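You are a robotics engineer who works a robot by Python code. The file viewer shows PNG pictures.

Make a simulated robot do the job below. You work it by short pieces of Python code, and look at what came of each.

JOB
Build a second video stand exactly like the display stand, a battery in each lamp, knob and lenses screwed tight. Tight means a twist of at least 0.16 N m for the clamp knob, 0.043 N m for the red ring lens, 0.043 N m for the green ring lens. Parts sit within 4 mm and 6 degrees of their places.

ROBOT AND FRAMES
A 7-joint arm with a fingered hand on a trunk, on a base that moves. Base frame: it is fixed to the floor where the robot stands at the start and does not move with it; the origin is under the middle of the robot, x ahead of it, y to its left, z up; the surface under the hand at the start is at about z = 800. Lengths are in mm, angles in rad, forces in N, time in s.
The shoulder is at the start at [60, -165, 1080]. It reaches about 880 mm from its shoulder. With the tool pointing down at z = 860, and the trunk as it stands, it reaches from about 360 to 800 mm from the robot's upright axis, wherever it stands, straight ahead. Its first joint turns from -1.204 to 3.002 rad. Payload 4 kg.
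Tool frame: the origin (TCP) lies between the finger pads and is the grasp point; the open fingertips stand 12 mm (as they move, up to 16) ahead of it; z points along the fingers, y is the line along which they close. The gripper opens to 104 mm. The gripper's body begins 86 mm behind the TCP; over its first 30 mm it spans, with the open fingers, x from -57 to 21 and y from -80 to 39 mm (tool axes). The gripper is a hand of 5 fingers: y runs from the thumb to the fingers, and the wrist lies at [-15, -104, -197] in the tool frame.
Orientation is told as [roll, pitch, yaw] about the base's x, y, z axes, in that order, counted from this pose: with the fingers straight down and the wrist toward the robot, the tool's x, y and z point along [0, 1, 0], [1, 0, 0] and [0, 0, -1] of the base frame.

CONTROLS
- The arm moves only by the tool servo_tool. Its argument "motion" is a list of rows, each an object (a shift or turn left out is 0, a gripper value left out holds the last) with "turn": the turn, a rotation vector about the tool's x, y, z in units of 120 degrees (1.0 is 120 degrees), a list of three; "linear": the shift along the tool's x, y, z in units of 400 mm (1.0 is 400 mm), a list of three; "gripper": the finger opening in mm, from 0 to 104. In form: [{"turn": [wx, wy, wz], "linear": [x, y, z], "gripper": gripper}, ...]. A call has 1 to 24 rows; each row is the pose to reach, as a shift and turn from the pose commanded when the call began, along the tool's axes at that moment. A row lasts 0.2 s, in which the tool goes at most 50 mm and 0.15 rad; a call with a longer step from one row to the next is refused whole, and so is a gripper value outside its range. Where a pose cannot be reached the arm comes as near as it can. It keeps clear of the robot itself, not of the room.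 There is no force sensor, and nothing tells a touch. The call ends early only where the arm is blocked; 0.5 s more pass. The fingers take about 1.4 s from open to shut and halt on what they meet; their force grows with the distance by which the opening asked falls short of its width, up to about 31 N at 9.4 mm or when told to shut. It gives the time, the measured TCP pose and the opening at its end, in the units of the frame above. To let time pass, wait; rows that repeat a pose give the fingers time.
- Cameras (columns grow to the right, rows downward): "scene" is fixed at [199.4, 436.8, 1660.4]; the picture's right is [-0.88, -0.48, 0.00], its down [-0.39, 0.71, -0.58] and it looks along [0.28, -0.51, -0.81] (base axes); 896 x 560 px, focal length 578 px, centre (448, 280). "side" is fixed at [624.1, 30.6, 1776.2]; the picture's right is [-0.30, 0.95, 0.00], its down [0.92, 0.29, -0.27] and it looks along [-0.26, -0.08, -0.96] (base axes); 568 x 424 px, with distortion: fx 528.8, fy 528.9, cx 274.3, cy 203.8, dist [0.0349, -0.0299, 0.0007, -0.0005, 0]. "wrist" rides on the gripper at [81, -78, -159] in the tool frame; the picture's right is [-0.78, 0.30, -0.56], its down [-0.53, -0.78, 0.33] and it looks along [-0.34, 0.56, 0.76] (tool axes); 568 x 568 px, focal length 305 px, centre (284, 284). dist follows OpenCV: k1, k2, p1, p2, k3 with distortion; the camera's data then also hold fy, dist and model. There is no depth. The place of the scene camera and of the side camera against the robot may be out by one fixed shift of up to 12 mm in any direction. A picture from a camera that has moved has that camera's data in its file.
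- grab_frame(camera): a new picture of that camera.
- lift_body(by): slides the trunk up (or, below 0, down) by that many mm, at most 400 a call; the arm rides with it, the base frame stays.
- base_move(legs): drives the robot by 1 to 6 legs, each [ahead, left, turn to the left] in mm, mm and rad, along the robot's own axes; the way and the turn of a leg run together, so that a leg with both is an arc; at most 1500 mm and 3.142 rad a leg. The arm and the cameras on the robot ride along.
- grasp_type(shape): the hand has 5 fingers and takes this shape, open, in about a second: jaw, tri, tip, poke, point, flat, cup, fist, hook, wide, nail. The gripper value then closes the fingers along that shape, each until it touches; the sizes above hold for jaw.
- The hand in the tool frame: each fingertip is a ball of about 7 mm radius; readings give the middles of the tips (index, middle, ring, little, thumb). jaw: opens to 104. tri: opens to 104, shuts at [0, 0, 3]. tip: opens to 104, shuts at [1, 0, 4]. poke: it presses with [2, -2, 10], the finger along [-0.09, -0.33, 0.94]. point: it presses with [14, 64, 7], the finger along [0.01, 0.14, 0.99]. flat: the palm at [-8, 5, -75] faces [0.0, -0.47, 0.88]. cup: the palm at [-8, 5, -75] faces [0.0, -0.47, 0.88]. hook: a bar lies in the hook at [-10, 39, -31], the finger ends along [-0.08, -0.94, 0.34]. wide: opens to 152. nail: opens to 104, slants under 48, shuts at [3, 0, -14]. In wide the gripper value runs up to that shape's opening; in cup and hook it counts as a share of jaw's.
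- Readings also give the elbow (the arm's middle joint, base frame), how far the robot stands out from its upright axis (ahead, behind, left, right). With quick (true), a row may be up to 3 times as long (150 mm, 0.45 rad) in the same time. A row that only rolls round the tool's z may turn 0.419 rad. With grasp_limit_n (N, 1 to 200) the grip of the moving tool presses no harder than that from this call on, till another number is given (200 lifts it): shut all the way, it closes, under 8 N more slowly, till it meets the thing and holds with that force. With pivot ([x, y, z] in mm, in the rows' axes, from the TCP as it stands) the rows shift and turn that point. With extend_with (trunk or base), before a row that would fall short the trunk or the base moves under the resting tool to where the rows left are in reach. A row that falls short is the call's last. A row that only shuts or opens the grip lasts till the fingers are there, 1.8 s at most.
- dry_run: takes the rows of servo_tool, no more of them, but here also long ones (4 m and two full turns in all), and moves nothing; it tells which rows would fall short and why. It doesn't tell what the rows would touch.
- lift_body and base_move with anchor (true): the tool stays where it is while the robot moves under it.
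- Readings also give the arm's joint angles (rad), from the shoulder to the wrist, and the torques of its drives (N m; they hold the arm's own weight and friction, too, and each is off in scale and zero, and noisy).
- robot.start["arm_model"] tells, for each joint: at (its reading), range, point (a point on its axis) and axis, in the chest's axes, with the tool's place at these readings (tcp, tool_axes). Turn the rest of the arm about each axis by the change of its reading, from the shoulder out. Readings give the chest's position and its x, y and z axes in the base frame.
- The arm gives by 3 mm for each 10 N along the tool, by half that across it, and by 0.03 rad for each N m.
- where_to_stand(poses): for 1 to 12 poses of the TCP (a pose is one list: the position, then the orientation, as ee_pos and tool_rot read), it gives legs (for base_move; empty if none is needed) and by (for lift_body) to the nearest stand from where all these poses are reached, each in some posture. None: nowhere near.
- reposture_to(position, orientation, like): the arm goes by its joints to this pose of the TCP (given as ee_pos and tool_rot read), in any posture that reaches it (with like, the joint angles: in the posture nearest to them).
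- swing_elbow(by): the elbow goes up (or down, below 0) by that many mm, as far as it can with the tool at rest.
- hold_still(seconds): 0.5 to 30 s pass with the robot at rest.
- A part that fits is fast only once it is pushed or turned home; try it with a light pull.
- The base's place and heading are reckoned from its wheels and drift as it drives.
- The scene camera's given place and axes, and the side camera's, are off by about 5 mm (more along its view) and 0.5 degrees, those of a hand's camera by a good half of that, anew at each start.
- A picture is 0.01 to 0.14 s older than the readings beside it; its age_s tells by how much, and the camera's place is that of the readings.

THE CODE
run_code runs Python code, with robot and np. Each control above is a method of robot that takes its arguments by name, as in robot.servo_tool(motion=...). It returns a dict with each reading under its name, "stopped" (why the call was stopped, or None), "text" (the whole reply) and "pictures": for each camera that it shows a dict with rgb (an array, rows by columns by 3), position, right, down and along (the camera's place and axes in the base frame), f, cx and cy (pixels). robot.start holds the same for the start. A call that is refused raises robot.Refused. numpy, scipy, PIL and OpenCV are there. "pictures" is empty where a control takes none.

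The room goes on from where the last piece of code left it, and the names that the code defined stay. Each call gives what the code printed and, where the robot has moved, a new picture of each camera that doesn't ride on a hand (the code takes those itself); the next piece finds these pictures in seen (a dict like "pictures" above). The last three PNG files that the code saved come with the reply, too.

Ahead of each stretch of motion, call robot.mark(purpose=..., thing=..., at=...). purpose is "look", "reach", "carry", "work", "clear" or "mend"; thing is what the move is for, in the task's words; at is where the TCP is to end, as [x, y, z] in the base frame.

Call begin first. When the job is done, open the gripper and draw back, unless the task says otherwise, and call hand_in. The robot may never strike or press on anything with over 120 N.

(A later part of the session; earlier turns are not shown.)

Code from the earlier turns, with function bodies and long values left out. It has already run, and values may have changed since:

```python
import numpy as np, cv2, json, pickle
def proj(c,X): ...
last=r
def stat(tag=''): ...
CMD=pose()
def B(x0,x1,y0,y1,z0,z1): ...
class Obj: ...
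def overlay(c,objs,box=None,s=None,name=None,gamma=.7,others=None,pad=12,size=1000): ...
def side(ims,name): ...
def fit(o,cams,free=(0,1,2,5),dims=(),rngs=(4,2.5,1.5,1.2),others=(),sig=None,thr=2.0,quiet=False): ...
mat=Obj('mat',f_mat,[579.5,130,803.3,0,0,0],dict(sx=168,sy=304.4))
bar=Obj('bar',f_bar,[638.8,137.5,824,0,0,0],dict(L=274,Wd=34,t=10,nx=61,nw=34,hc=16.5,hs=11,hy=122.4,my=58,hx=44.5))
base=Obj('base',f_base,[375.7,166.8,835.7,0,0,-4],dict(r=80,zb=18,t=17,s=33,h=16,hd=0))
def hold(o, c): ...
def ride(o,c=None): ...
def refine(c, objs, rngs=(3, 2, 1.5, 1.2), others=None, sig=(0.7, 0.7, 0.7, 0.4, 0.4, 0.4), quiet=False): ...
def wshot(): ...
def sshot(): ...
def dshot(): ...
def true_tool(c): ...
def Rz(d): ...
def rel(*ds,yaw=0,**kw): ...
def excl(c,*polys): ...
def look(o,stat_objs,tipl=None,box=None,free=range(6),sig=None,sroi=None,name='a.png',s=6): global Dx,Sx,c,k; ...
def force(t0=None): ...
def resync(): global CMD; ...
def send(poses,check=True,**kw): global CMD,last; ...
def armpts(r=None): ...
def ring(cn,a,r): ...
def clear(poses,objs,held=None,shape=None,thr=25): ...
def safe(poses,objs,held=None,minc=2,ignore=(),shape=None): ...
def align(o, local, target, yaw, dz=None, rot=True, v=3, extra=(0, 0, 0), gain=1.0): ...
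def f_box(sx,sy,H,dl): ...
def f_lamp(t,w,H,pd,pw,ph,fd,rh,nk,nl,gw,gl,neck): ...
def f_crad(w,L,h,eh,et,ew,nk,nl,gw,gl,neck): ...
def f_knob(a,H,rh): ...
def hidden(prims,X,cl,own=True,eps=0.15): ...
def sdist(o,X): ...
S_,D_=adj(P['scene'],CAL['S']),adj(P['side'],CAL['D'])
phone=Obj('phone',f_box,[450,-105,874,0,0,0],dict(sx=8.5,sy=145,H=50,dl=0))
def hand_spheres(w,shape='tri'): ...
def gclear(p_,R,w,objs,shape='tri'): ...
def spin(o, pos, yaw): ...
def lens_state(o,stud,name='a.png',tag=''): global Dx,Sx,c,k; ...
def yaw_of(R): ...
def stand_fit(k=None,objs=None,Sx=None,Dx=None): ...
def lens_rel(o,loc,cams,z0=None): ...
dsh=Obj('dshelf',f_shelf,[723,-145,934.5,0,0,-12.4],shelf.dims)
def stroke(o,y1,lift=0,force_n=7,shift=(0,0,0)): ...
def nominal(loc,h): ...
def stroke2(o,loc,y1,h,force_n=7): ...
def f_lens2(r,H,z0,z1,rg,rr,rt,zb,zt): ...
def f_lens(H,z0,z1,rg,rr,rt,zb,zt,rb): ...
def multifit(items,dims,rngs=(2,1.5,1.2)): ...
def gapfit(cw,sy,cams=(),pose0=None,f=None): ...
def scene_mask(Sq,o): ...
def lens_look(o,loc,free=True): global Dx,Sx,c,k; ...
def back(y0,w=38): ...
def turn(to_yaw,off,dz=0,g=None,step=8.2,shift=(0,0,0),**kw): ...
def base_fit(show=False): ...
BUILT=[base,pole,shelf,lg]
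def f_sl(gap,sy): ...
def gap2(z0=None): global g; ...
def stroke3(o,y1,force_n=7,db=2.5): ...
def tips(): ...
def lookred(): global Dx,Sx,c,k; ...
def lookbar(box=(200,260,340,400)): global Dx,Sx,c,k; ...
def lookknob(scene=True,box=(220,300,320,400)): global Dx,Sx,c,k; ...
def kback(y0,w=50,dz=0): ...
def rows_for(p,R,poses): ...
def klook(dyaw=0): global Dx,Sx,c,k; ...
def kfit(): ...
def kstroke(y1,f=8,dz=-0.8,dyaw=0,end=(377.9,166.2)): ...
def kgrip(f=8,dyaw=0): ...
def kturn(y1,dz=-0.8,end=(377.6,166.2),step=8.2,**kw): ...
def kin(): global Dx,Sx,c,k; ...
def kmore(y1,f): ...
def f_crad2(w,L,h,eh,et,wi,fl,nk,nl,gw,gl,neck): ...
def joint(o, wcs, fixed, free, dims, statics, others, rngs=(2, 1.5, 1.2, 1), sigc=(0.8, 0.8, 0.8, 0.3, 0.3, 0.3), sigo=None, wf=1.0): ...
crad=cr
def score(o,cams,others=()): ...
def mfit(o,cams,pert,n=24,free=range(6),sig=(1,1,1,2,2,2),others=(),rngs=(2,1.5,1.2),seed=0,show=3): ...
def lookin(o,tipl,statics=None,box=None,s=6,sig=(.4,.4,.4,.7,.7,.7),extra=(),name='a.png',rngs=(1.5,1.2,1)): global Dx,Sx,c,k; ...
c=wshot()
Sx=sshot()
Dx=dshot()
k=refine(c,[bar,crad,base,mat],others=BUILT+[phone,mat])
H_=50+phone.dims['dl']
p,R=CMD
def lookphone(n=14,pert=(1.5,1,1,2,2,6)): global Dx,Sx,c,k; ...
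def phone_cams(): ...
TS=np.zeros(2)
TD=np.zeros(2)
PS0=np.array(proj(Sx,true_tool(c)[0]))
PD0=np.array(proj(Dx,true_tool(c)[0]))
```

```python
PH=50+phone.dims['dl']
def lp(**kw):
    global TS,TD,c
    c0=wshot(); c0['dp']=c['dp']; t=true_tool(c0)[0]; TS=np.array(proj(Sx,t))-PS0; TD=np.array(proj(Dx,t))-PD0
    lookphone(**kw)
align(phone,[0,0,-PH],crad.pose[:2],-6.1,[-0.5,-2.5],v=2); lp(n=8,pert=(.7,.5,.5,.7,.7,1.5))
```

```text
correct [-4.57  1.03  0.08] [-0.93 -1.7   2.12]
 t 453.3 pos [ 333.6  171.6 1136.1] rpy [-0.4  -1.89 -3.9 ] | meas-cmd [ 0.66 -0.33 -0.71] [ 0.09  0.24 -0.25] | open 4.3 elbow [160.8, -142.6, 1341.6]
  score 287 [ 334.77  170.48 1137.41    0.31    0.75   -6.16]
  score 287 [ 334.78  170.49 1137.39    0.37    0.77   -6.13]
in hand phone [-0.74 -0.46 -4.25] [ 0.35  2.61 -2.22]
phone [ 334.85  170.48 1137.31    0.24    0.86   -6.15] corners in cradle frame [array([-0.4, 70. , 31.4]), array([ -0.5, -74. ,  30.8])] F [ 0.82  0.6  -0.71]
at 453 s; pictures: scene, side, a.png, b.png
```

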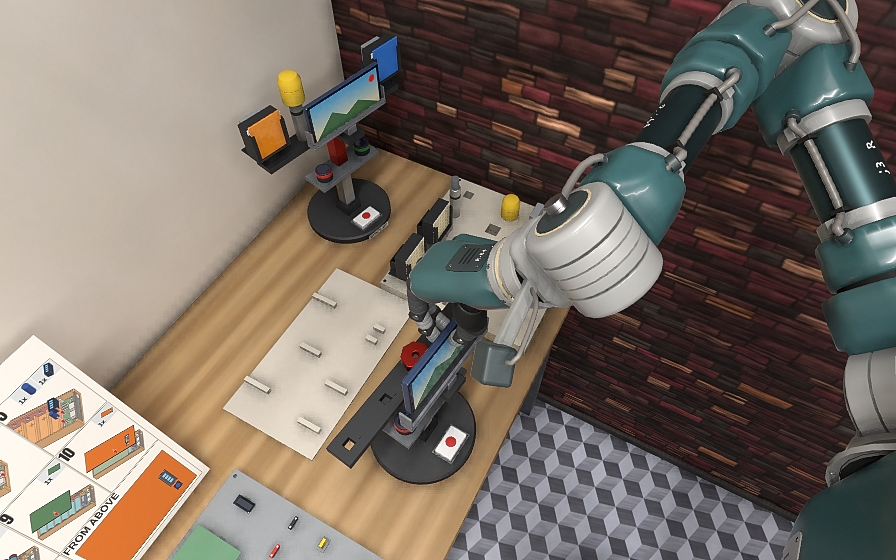

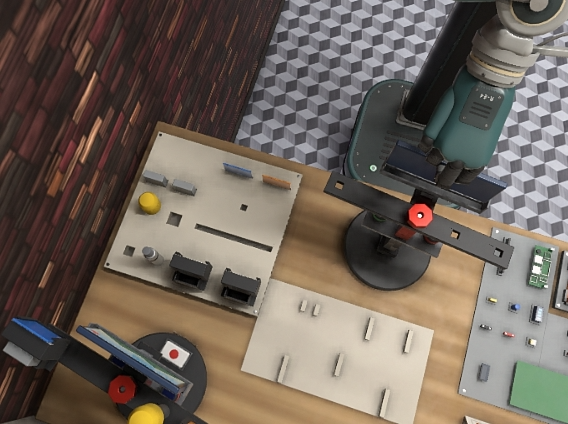

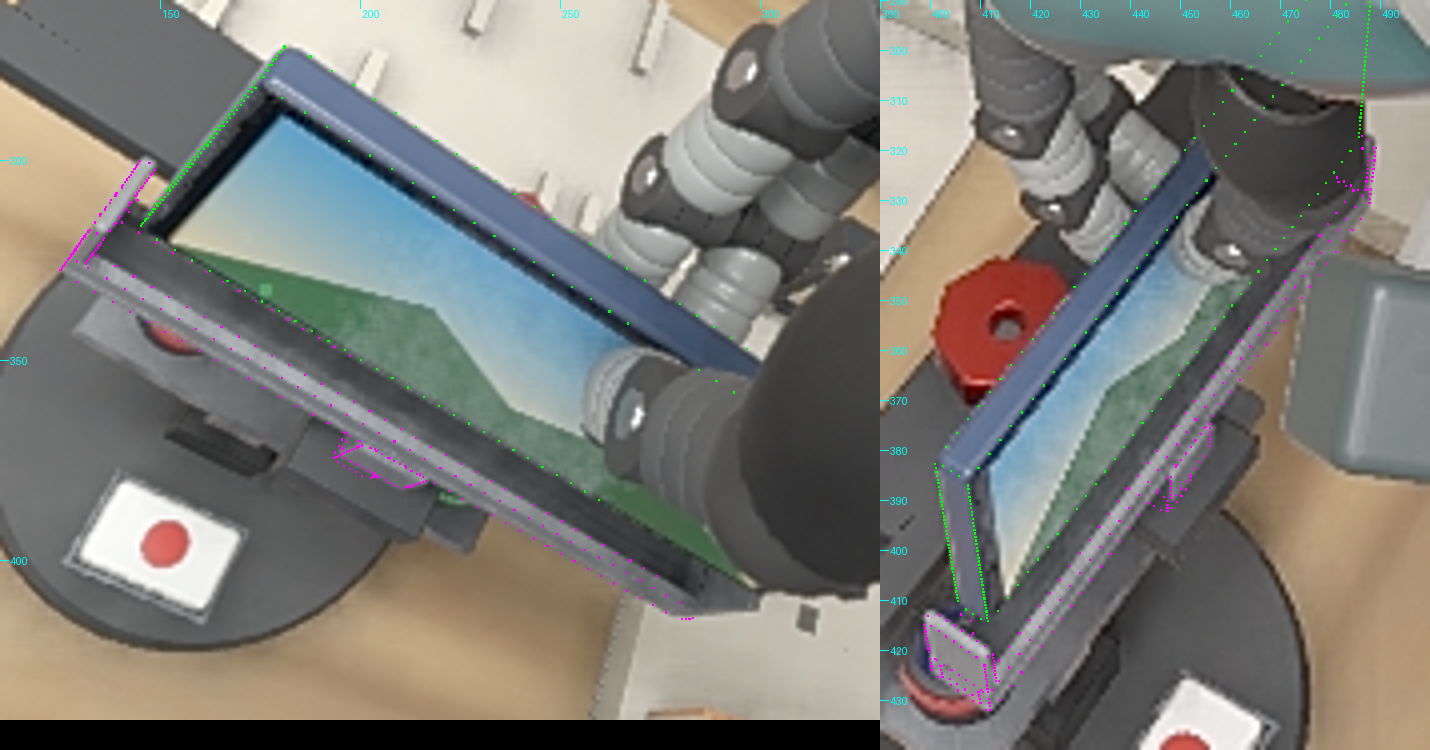

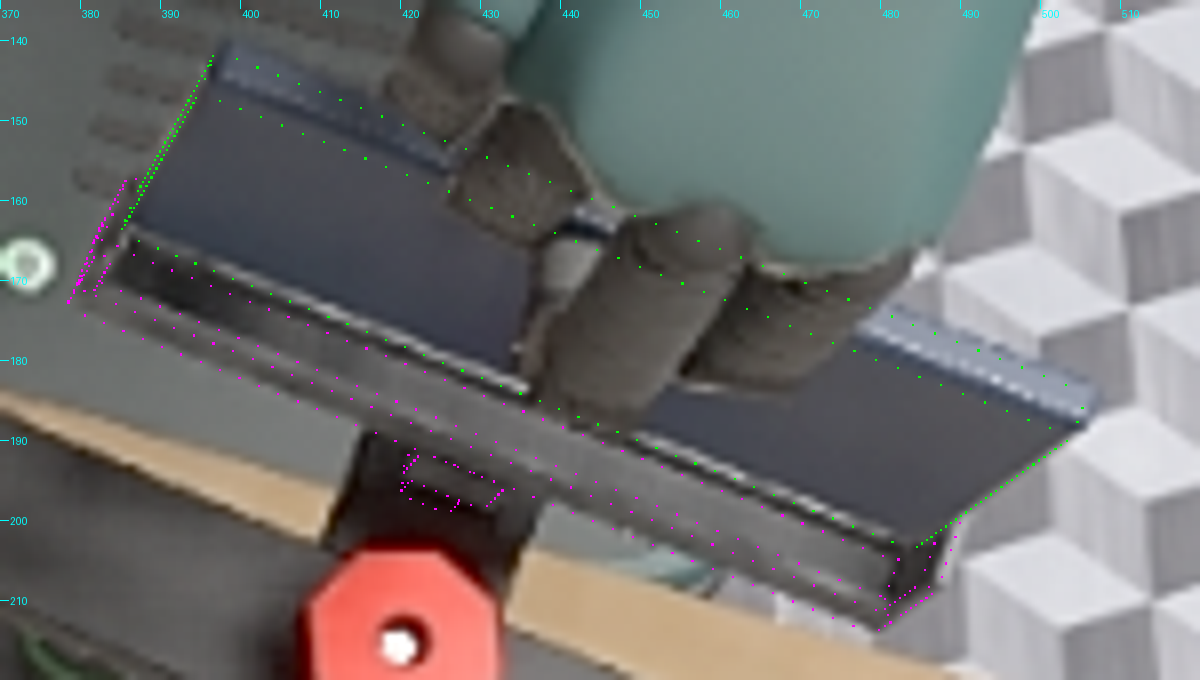

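```python
phone.inhand=(phone.inhand[0],np.array([-0.6,-1.3,-6.1]))
TQ0=np.array(last['joint torques'])
rel((0.9,1.7,-0.5),(0.9,1.7,-6),(0.9,1.7,-18.5),v=3.5); tips(); lp(n=10,pert=(.7,.5,.7,.5,.7,1))
```

```text
t 455.0 pos [ 336.6  172.1 1118.4] rpy [-0.4  -2.06 -3.9 ] | meas-cmd [ 2.76 -1.53  0.09] [ 0.08  0.07 -0.25] | open 4.1 elbow [164.9, -143.3, 1337.5]
   tips [  8.8   8.4   4.8  -8.1   7.6   3.2  -0.1 -10.7   2.4] open 4.1 torq [11.52, -3.08, 6.95, -3.02, -0.99, -0.13, 0.19]
  score 253 [ 336.13  171.81 1121.59    0.12   -0.26   -6.32]
  score 253 [ 336.13  171.83 1121.61    0.09   -0.26   -6.32]
in hand phone [-0.82 -1.44 -5.59] [ 0.36  1.62 -2.41]
phone [ 336.13  171.8  1121.56    0.12   -0.26   -6.32] corners in cradle frame [array([ 2.3, 71.3, 15.5]), array([  1.7, -72.7,  15.2])] F [0.89 1.93 0.85]
at 455 s; pictures: scene, side, a.png, b.png
```

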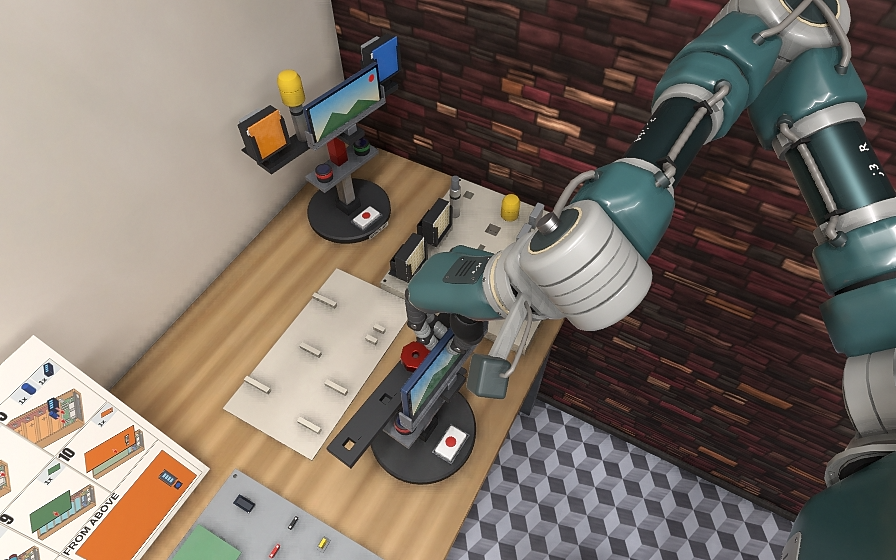

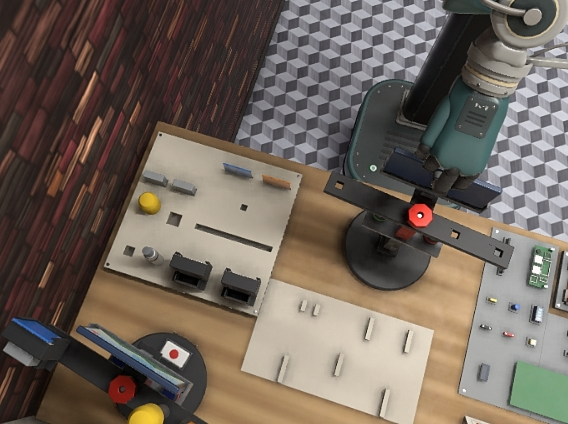

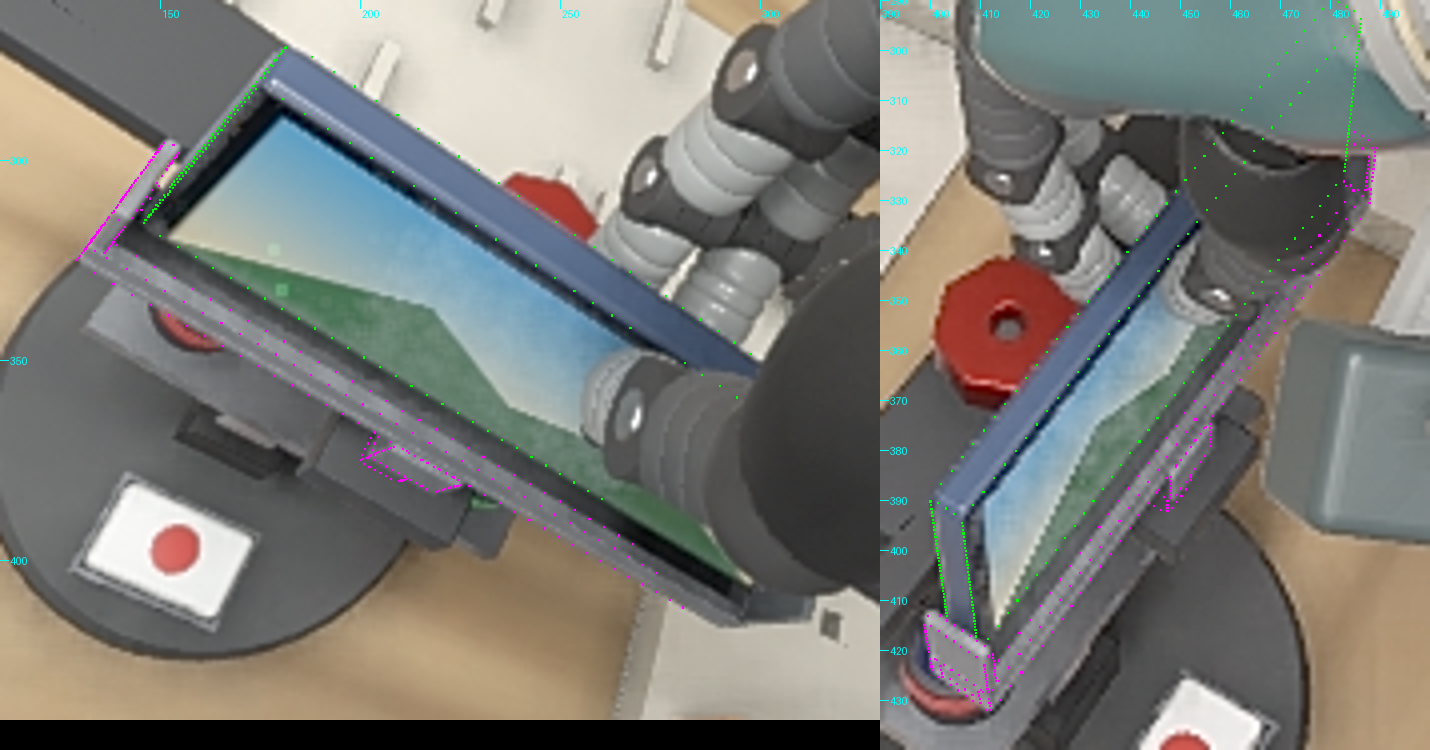

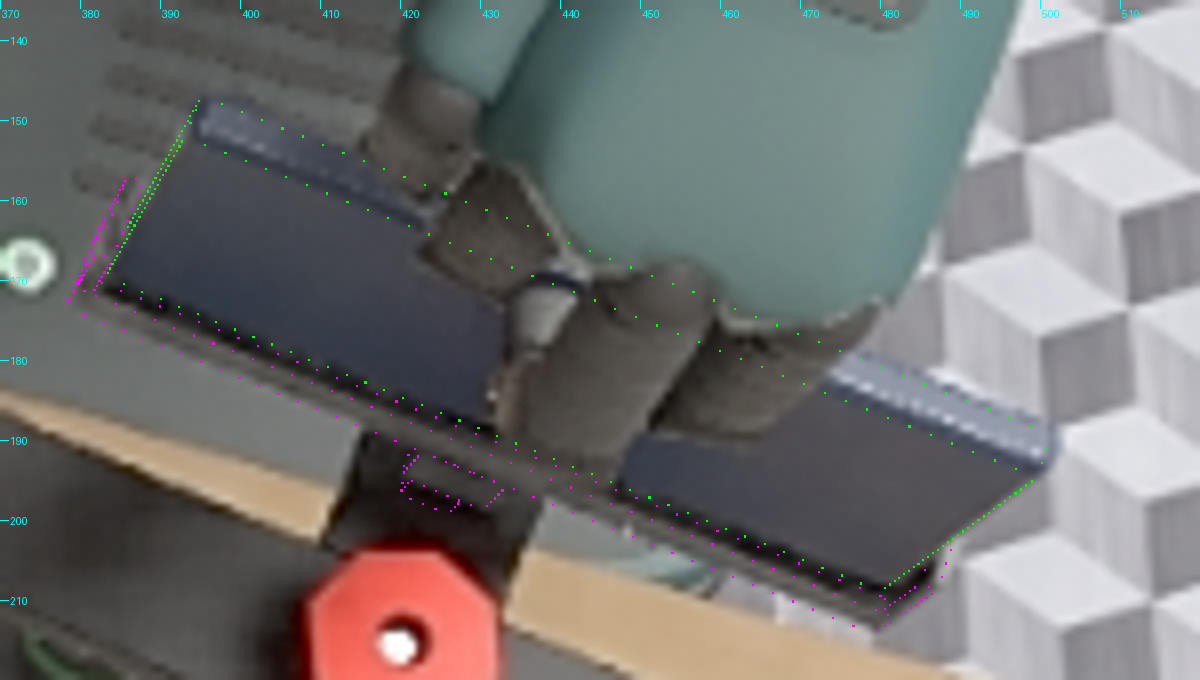

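```python
align(phone,[0,0,-PH],crad.pose[:2],-6.1,[-0.5,-3],v=2,rot=False); lp(n=10,pert=(.7,.5,.7,.5,.7,1))
```

```text
correct [-1.91  0.94  0.  ] [0. 0. 0.]
 t 456.1 pos [ 333.5  174.1 1112.9] rpy [-0.57 -1.83 -3.84] | meas-cmd [ 1.57 -0.47 -2.41] [-0.08  0.31 -0.2 ] | open 4.1 elbow [167.6, -143.1, 1339.5]
  score 272 [ 332.9   174.39 1118.04   -0.81    0.21   -6.7 ]
  score 272 [ 332.9   174.39 1118.06   -0.82    0.21   -6.7 ]
in hand phone [-0.6  -1.39 -5.42] [-0.62  2.12 -2.75]
phone [ 332.91  174.39 1118.05   -0.83    0.21   -6.7 ] corners in cradle frame [array([-1.3, 72.4, 10.8]), array([ -2.8, -71.6,  12.9])] F [-0.72 -0.39  1.15]
at 456 s; pictures: scene, side, a.png, b.png
```

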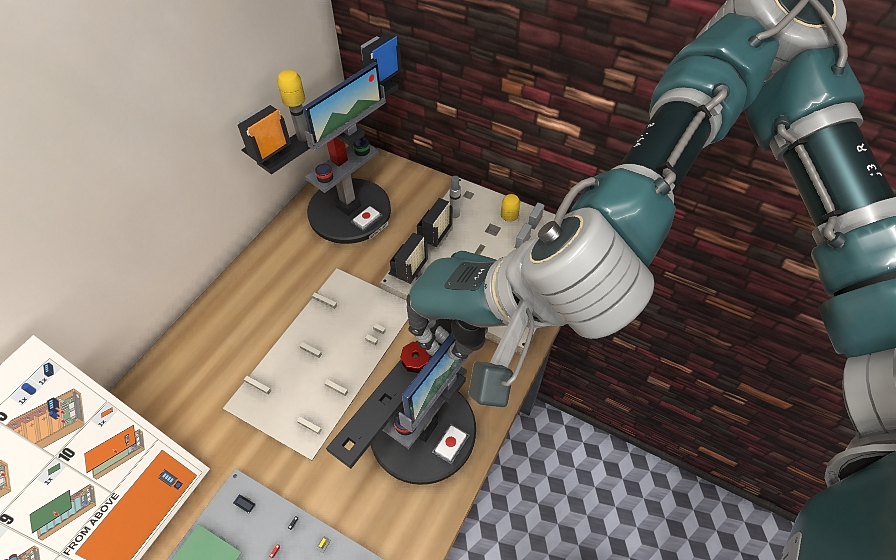

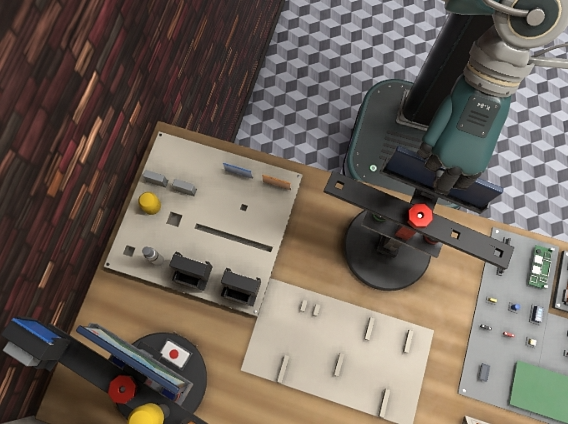

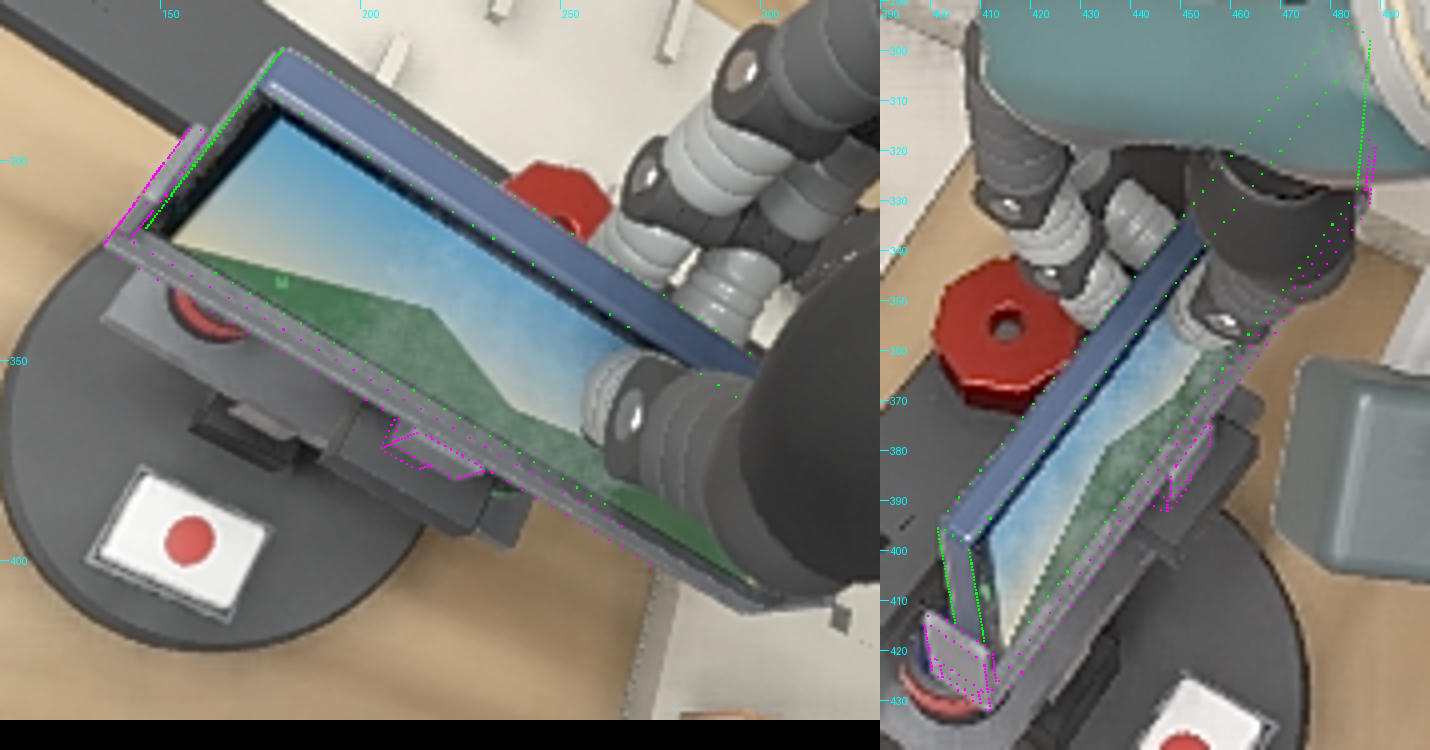

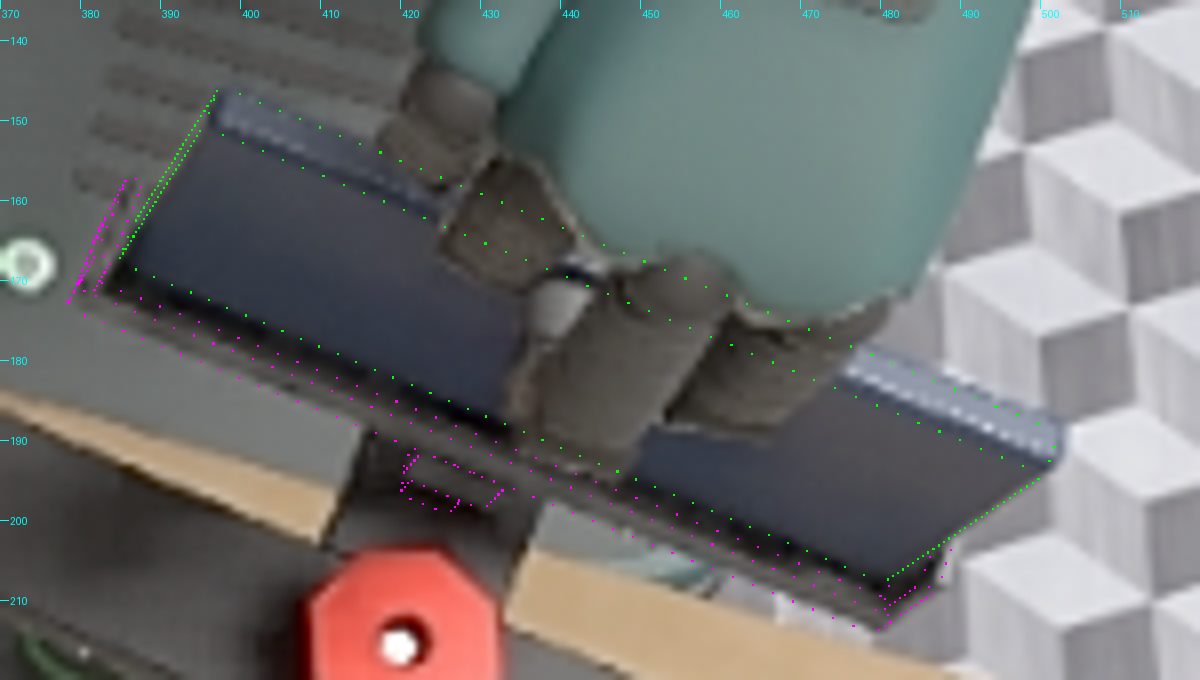

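```python
p,R=CMD; R2=Rz(0.5)@R
send([(p+[1.7,-0.5,0],R2,None),(p+[1.7,-0.5,-2],R2,None),(p+[1.7,-0.5,-4.5],R2,None)]); stat(); lp(n=10,pert=(.7,.5,.7,.5,.7,1))
```

```text
t 457.0 pos [ 334.1  173.8 1109. ] rpy [-0.34 -1.89 -3.44] | meas-cmd [ 0.47 -0.27 -1.81] [ 0.14  0.24 -0.29] | open 4.1 elbow [167.1, -147.8, 1334.7]
  score 215 [ 334.    173.49 1113.73   -0.36    0.71   -6.48]
  score 214 [ 334.14  173.45 1113.74   -0.36   -0.4    -6.21]
in hand phone [-0.65 -1.46 -5.39] [-0.17  2.57 -3.02]
phone [ 334.04  173.48 1113.68   -0.34    0.79   -6.47] corners in cradle frame [array([-1. , 72.2,  7. ]), array([ -2. , -71.8,   7.9])] F [0.83 0.28 0.53]
at 457 s; pictures: scene, side, a.png, b.png
```

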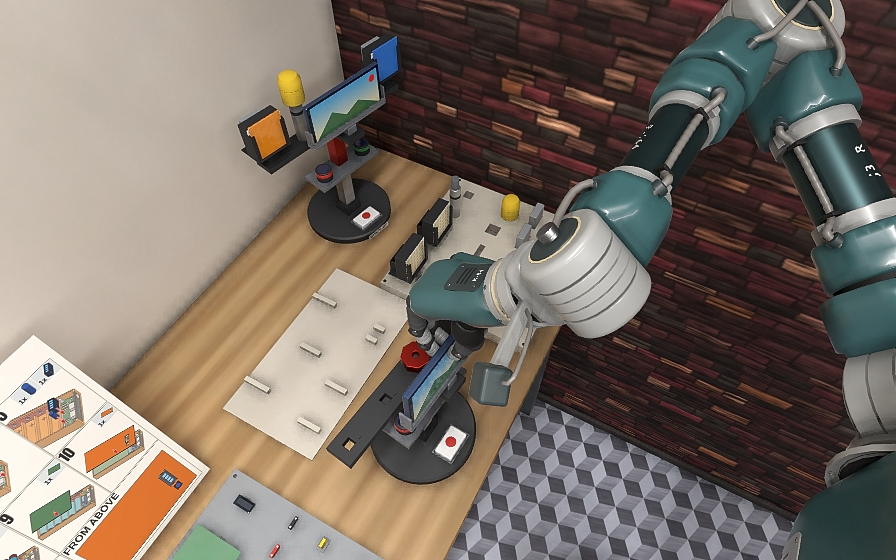

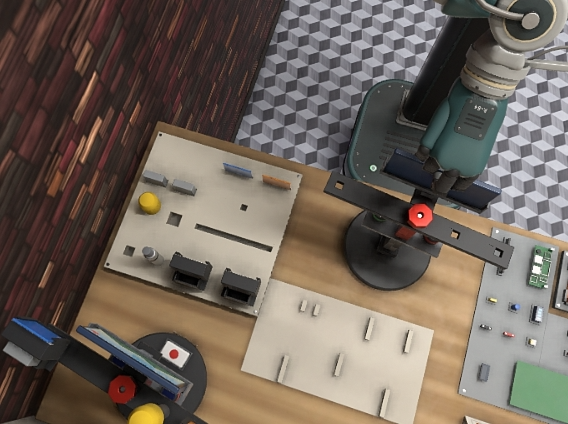

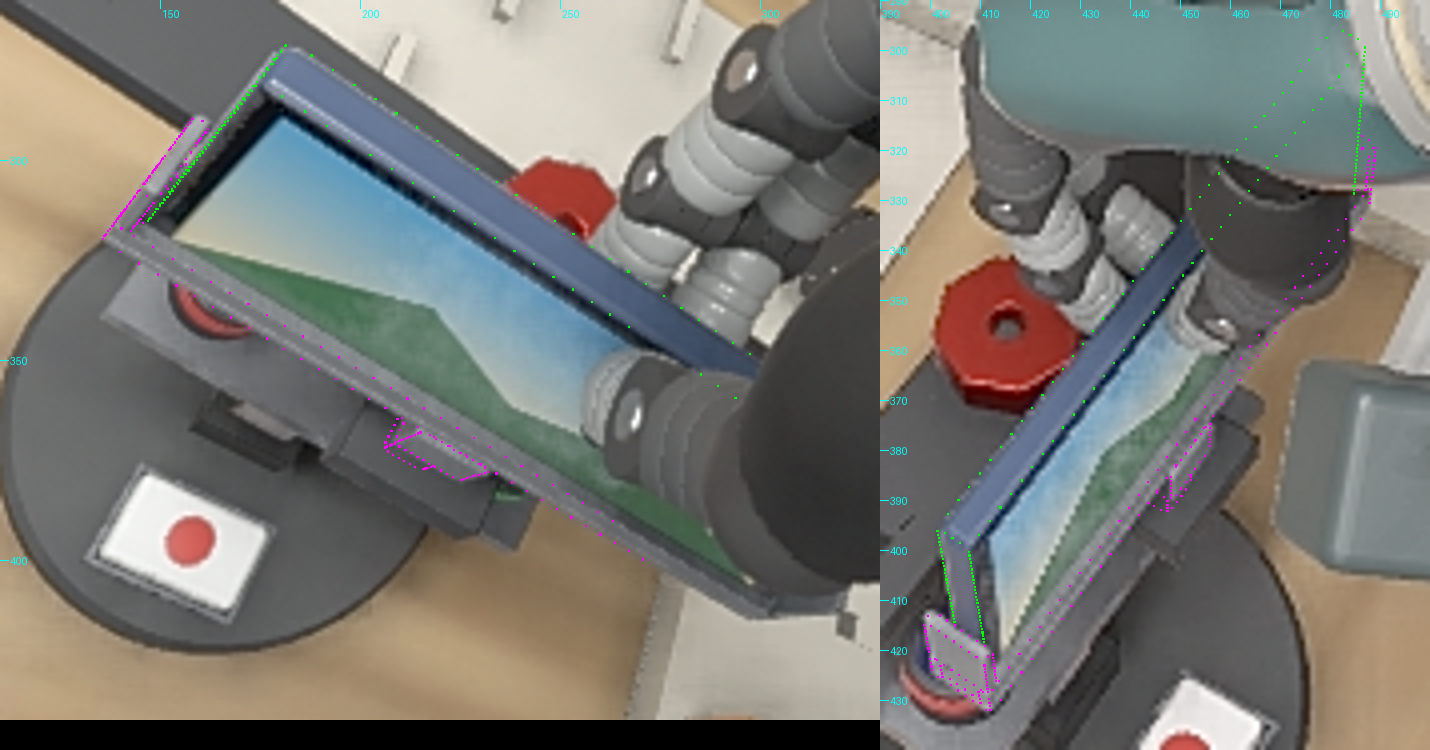

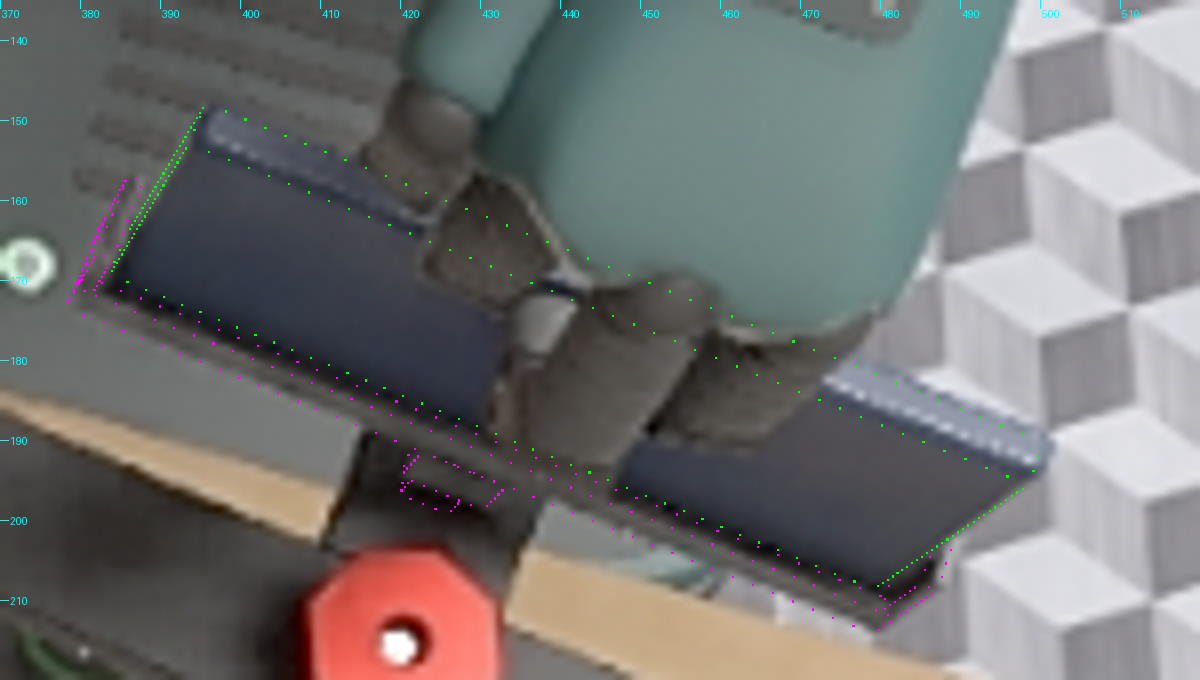

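```python
robot.mark(purpose='work',thing='phone',at=(CMD[0]+[0,0,-5]).tolist())
p,R=CMD; p=p+[0.8,0,0]
send([(p+[0,0,-1.5],R,0),(p+[0,0,-4],R,0),(p+[0,0,-6.5],R,0),(p+[0,0,-9],R,0)],grasp_limit_n=17); stat(); tips(); lp(n=6,pert=(.7,.5,.7,.5,.7,1))
send([(p+[0,0,-11.5],R,0),(p+[0,0,-14],R,0)]); stat(); tips(); lp(n=6,pert=(.7,.5,1.5,.5,.7,1))
```

```text
t 458.2 pos [ 335.5  174.8 1106. ] rpy [-0.34 -2.18 -3.38] | meas-cmd [1.07 0.73 4.19] [ 0.13 -0.04 -0.24] | open 4.5 elbow [169.5, -144.2, 1329.7]
   tips [  9.5   7.2   4.1 -10.6   8.3   3.5  -1.6 -11.    2.9] open 4.5 torq [7.63, -4.02, 3.36, -2.2, 0.26, -0.08, 0.03]
  score 182 [ 335.11  174.04 1112.      0.12    1.91   -6.12]
  score 162 [ 335.13  174.02 1112.14    0.01    1.17   -6.02]
in hand phone [-0.51 -2.22 -8.97] [-0.11  3.35 -2.87]
phone [ 334.68  174.21 1112.77   -0.13    1.29   -6.31] corners in cradle frame [array([-1.3, 73.2,  6.4]), array([ -1.8, -70.8,   6.7])] F [-0.17  0.78 11.71]
 t 458.8 pos [ 335.9  174.9 1104.5] rpy [-0.34 -2.46 -3.32] | meas-cmd [1.47 0.83 7.69] [ 0.11 -0.33 -0.18] | open 4.5 elbow [169.3, -145.7, 1328.6]
   tips [  9.5   7.2   4.1 -10.    7.7   3.3  -1.6 -11.    2.9] open 4.5 torq [4.67, -3.45, 0.41, -1.15, 0.86, -0.08, 0.08]
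  score 190 [ 335.31  174.25 1113.39   -0.18    1.6    -6.27]
  score 190 [ 335.31  174.25 1113.39   -0.18    1.59   -6.27]
in hand phone [ -0.27  -2.29 -10.16] [-0.2   3.8  -2.84]
phone [ 335.32  174.24 1113.36   -0.17    1.61   -6.28] corners in cradle frame [array([-1.1, 73.3,  6.9]), array([ -1.5, -70.7,   7.4])] F [ 0.25  2.49 19.14]
at 459 s; pictures: scene, side, a.png, b.png
```

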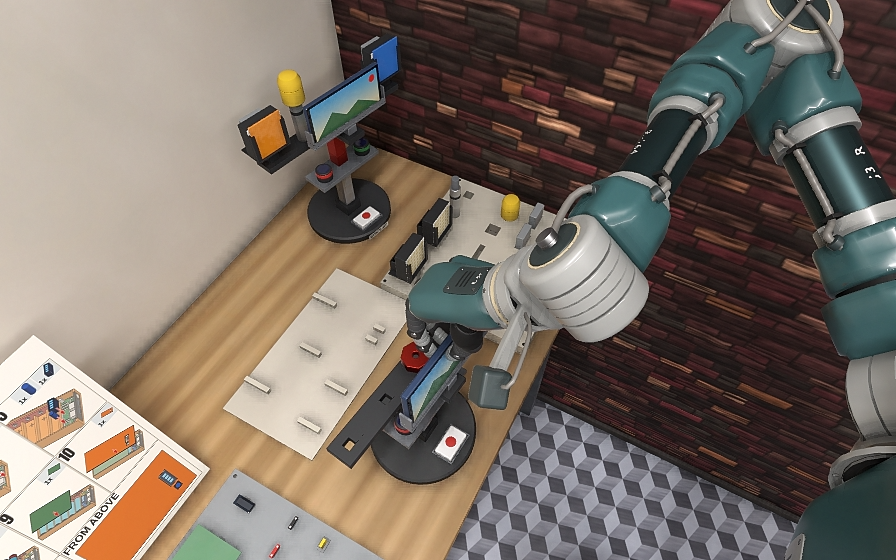

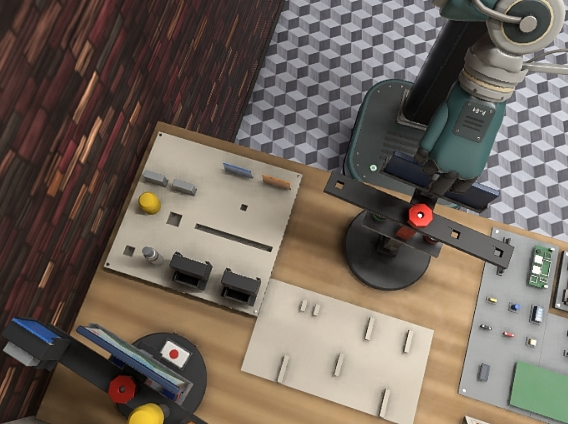

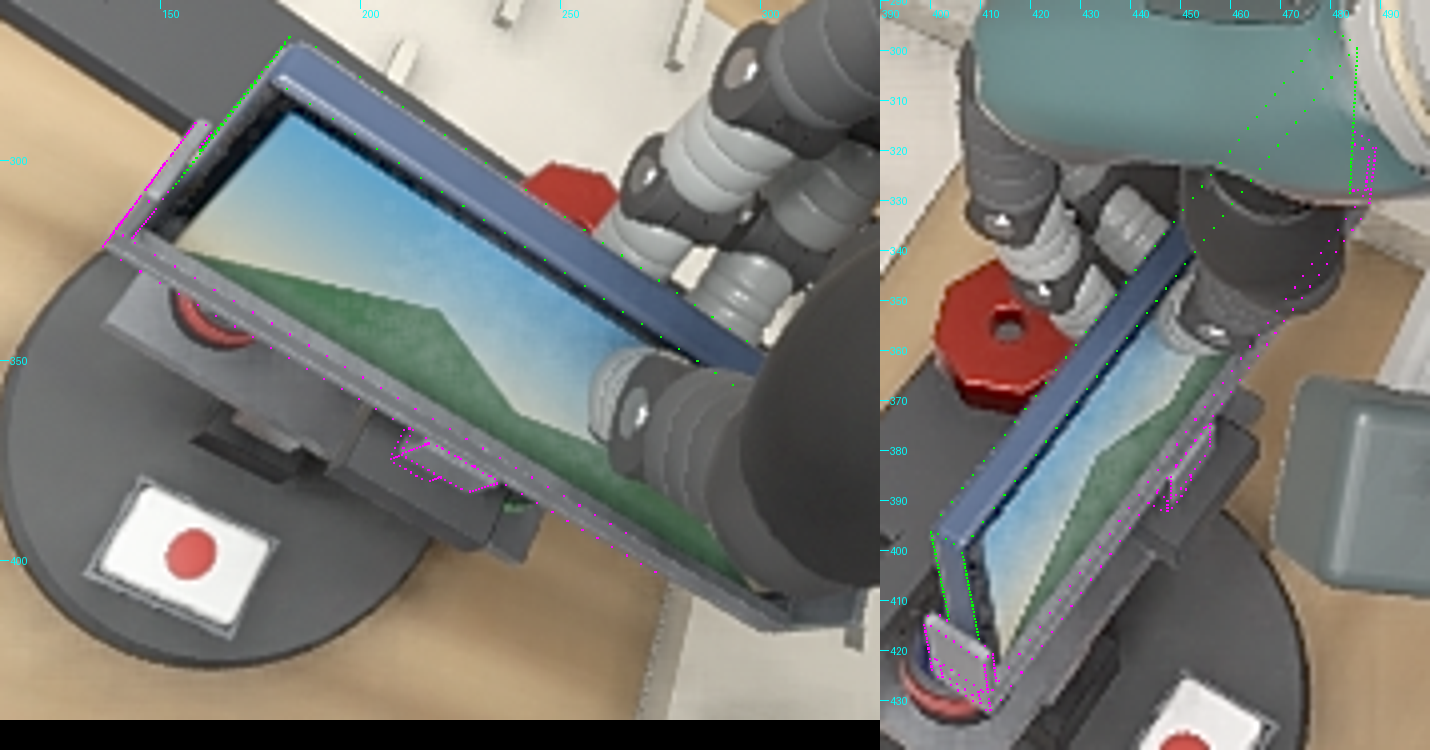

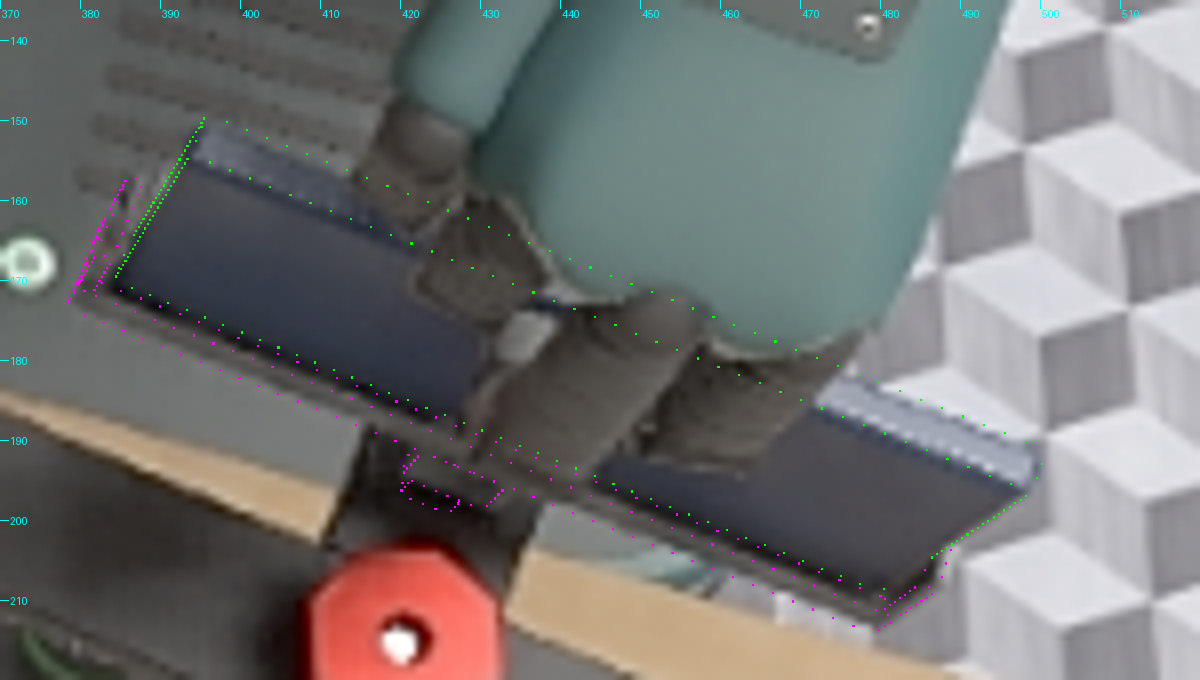

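```python
send([(p+[0,0,-9],R,0),(p+[0,0,-4],R,0),(p+[0,0,0],R,0),(p+[0,0,1.5],R,0)]); stat(); tips()
phone.inhand=(phone.inhand[0],np.array([-0.6,-1.3,-6.0])); lp(n=10,pert=(.7,.5,2,.5,1,1))
```

```text
t 460.0 pos [ 335.7  172.9 1112.1] rpy [-0.52 -1.83 -3.38] | meas-cmd [ 1.27 -1.17 -0.21] [-0.03  0.31 -0.24] | open 4.4 elbow [163.4, -143.2, 1331.0]
   tips [  9.1   8.9   3.8 -10.    7.7   3.3  -1.6 -11.    2.9] open 4.4 torq [12.41, -2.98, 7.48, -3.32, -0.86, -0.1, 0.12]
  score 269 [ 335.9   172.09 1116.66    0.29    1.06   -6.24]
  score 268 [ 335.93  172.18 1116.68    0.28    1.06   -6.17]
in hand phone [-1.37 -0.75 -6.12] [ 0.55  2.88 -2.75]
phone [ 335.94  172.06 1116.54    0.35    1.07   -6.21] corners in cradle frame [array([ 0.3, 71.8, 10.8]), array([  0.1, -72.2,   9.9])] F [ 1.35  2.27 -1.28]
at 460 s; pictures: scene, side, a.png, b.png
```

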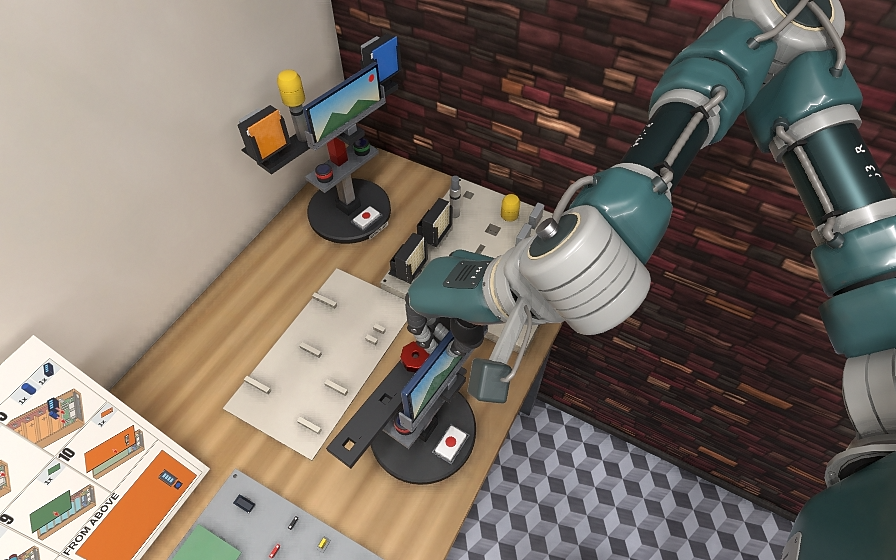

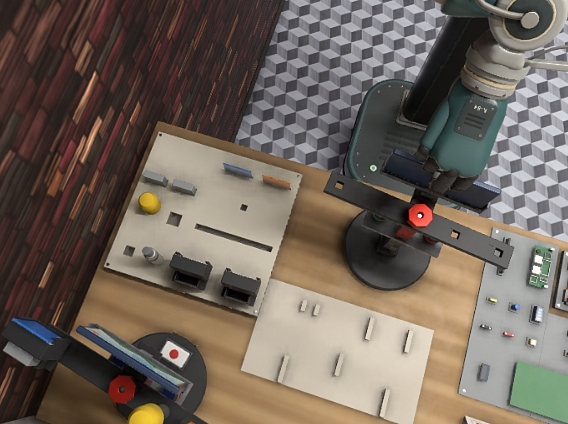

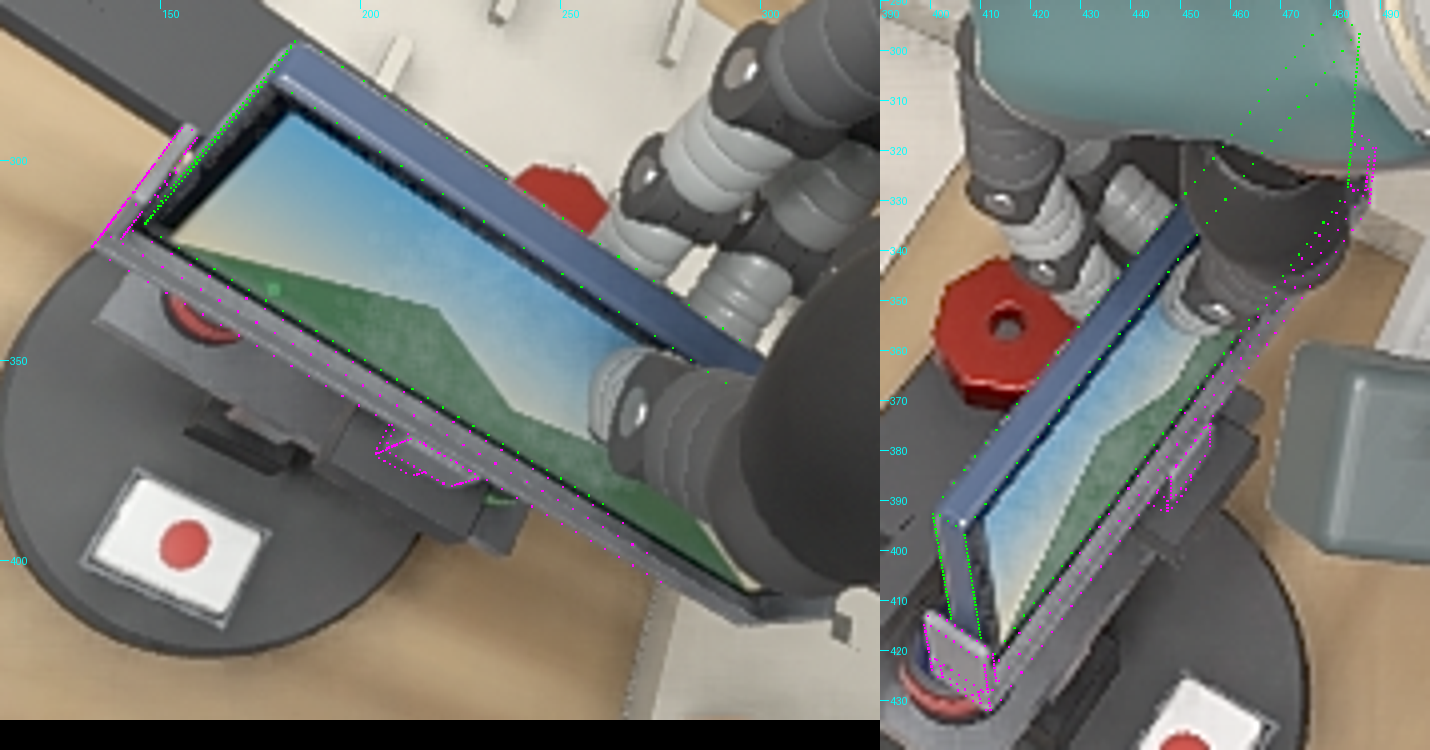

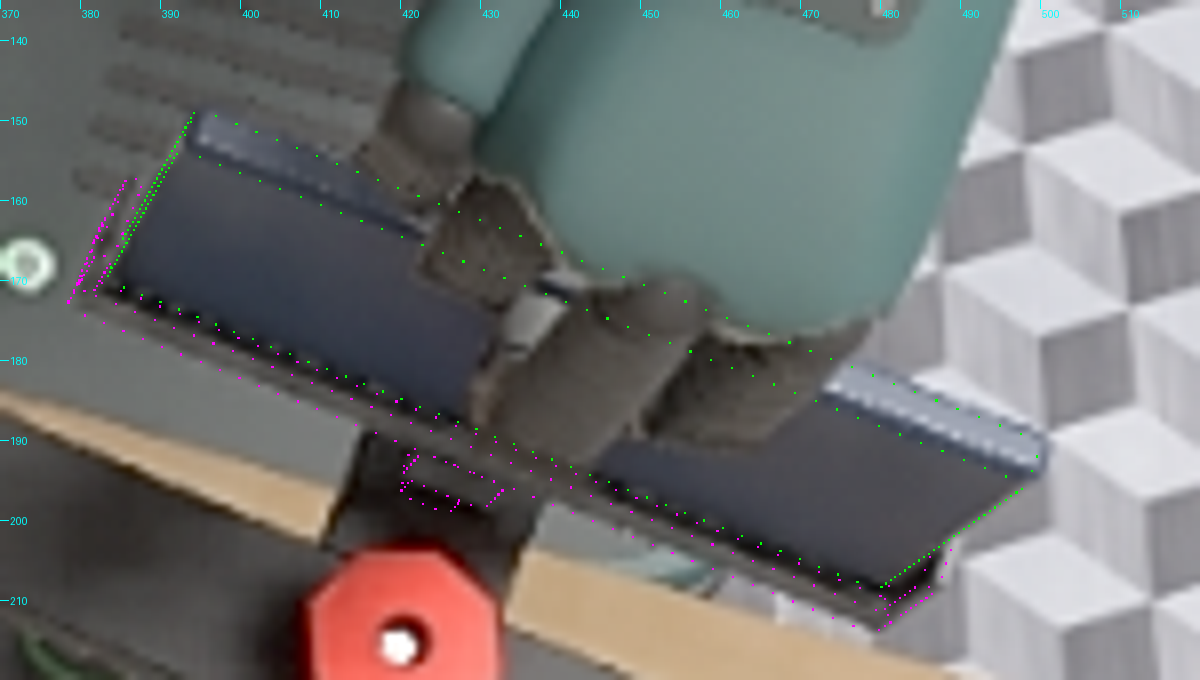

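```python
def f_cp(top,lean,dx,dy):
    d=dict(crad.dims); d['neck']=0
    return f_crad2(**d)+[B(dx-3.9,dx+3.9,dy-71.95,dy+71.95,10.7,top)]
SD=[S_,D_]
ax=np.array([722,-146.]); 
for nm in ('dsh','dg'): print(nm,globals()[nm].pose)
dbar=Obj('dbar',bar.f,np.r_[dsh.pose[:2],1025,0,0,dsh.pose[5]],dict(bar.dims))
dc=Obj('dc',f_cp,np.r_[dbar.w([-44,0,0])[:2],1039.5,0,0,dsh.pose[5]],dict(top=72,lean=0,dx=0,dy=0))
mfit(dc,[S_,D_],np.array([2,2,2,0,0,1]),n=16,free=(0,1,2,5),sig=(3,3,3,3),rngs=(2,1.5,1.2))
fit(dc,[S_,D_],free=(0,1,2,5),dims=('top','dx','dy'),rngs=(1.5,1.2,1),sig=[3,3,3,3,4,2,2])
side([overlay(S_,[dc],(298,55,392,155),9),overlay(D_,[dc],(70,315,205,405),7)],'a.png')
```

```text
dsh [ 721.5  -146.34  934.65    0.      0.    -12.48]
dg [ 700.13 -186.71  934.65    0.      0.      0.  ]
  score 374 [ 680.08 -137.83 1038.51    0.      0.    -12.64]
  score 371 [ 680.05 -137.82 1038.49    0.      0.    -12.7 ]
  score 370 [ 680.1  -137.6  1038.5     0.      0.    -12.69]
dc [ 680.38 -138.5  1037.19    0.      0.    -12.67] {'top': 73.51, 'lean': 0.0, 'dx': -0.51, 'dy': 0.76} sd [0.17 0.26 0.27 0.09 0.33 0.23 0.31] [('sc', 360, 0.16), ('si', 295, 0.27)]
at 460 s; pictures: a.png
```

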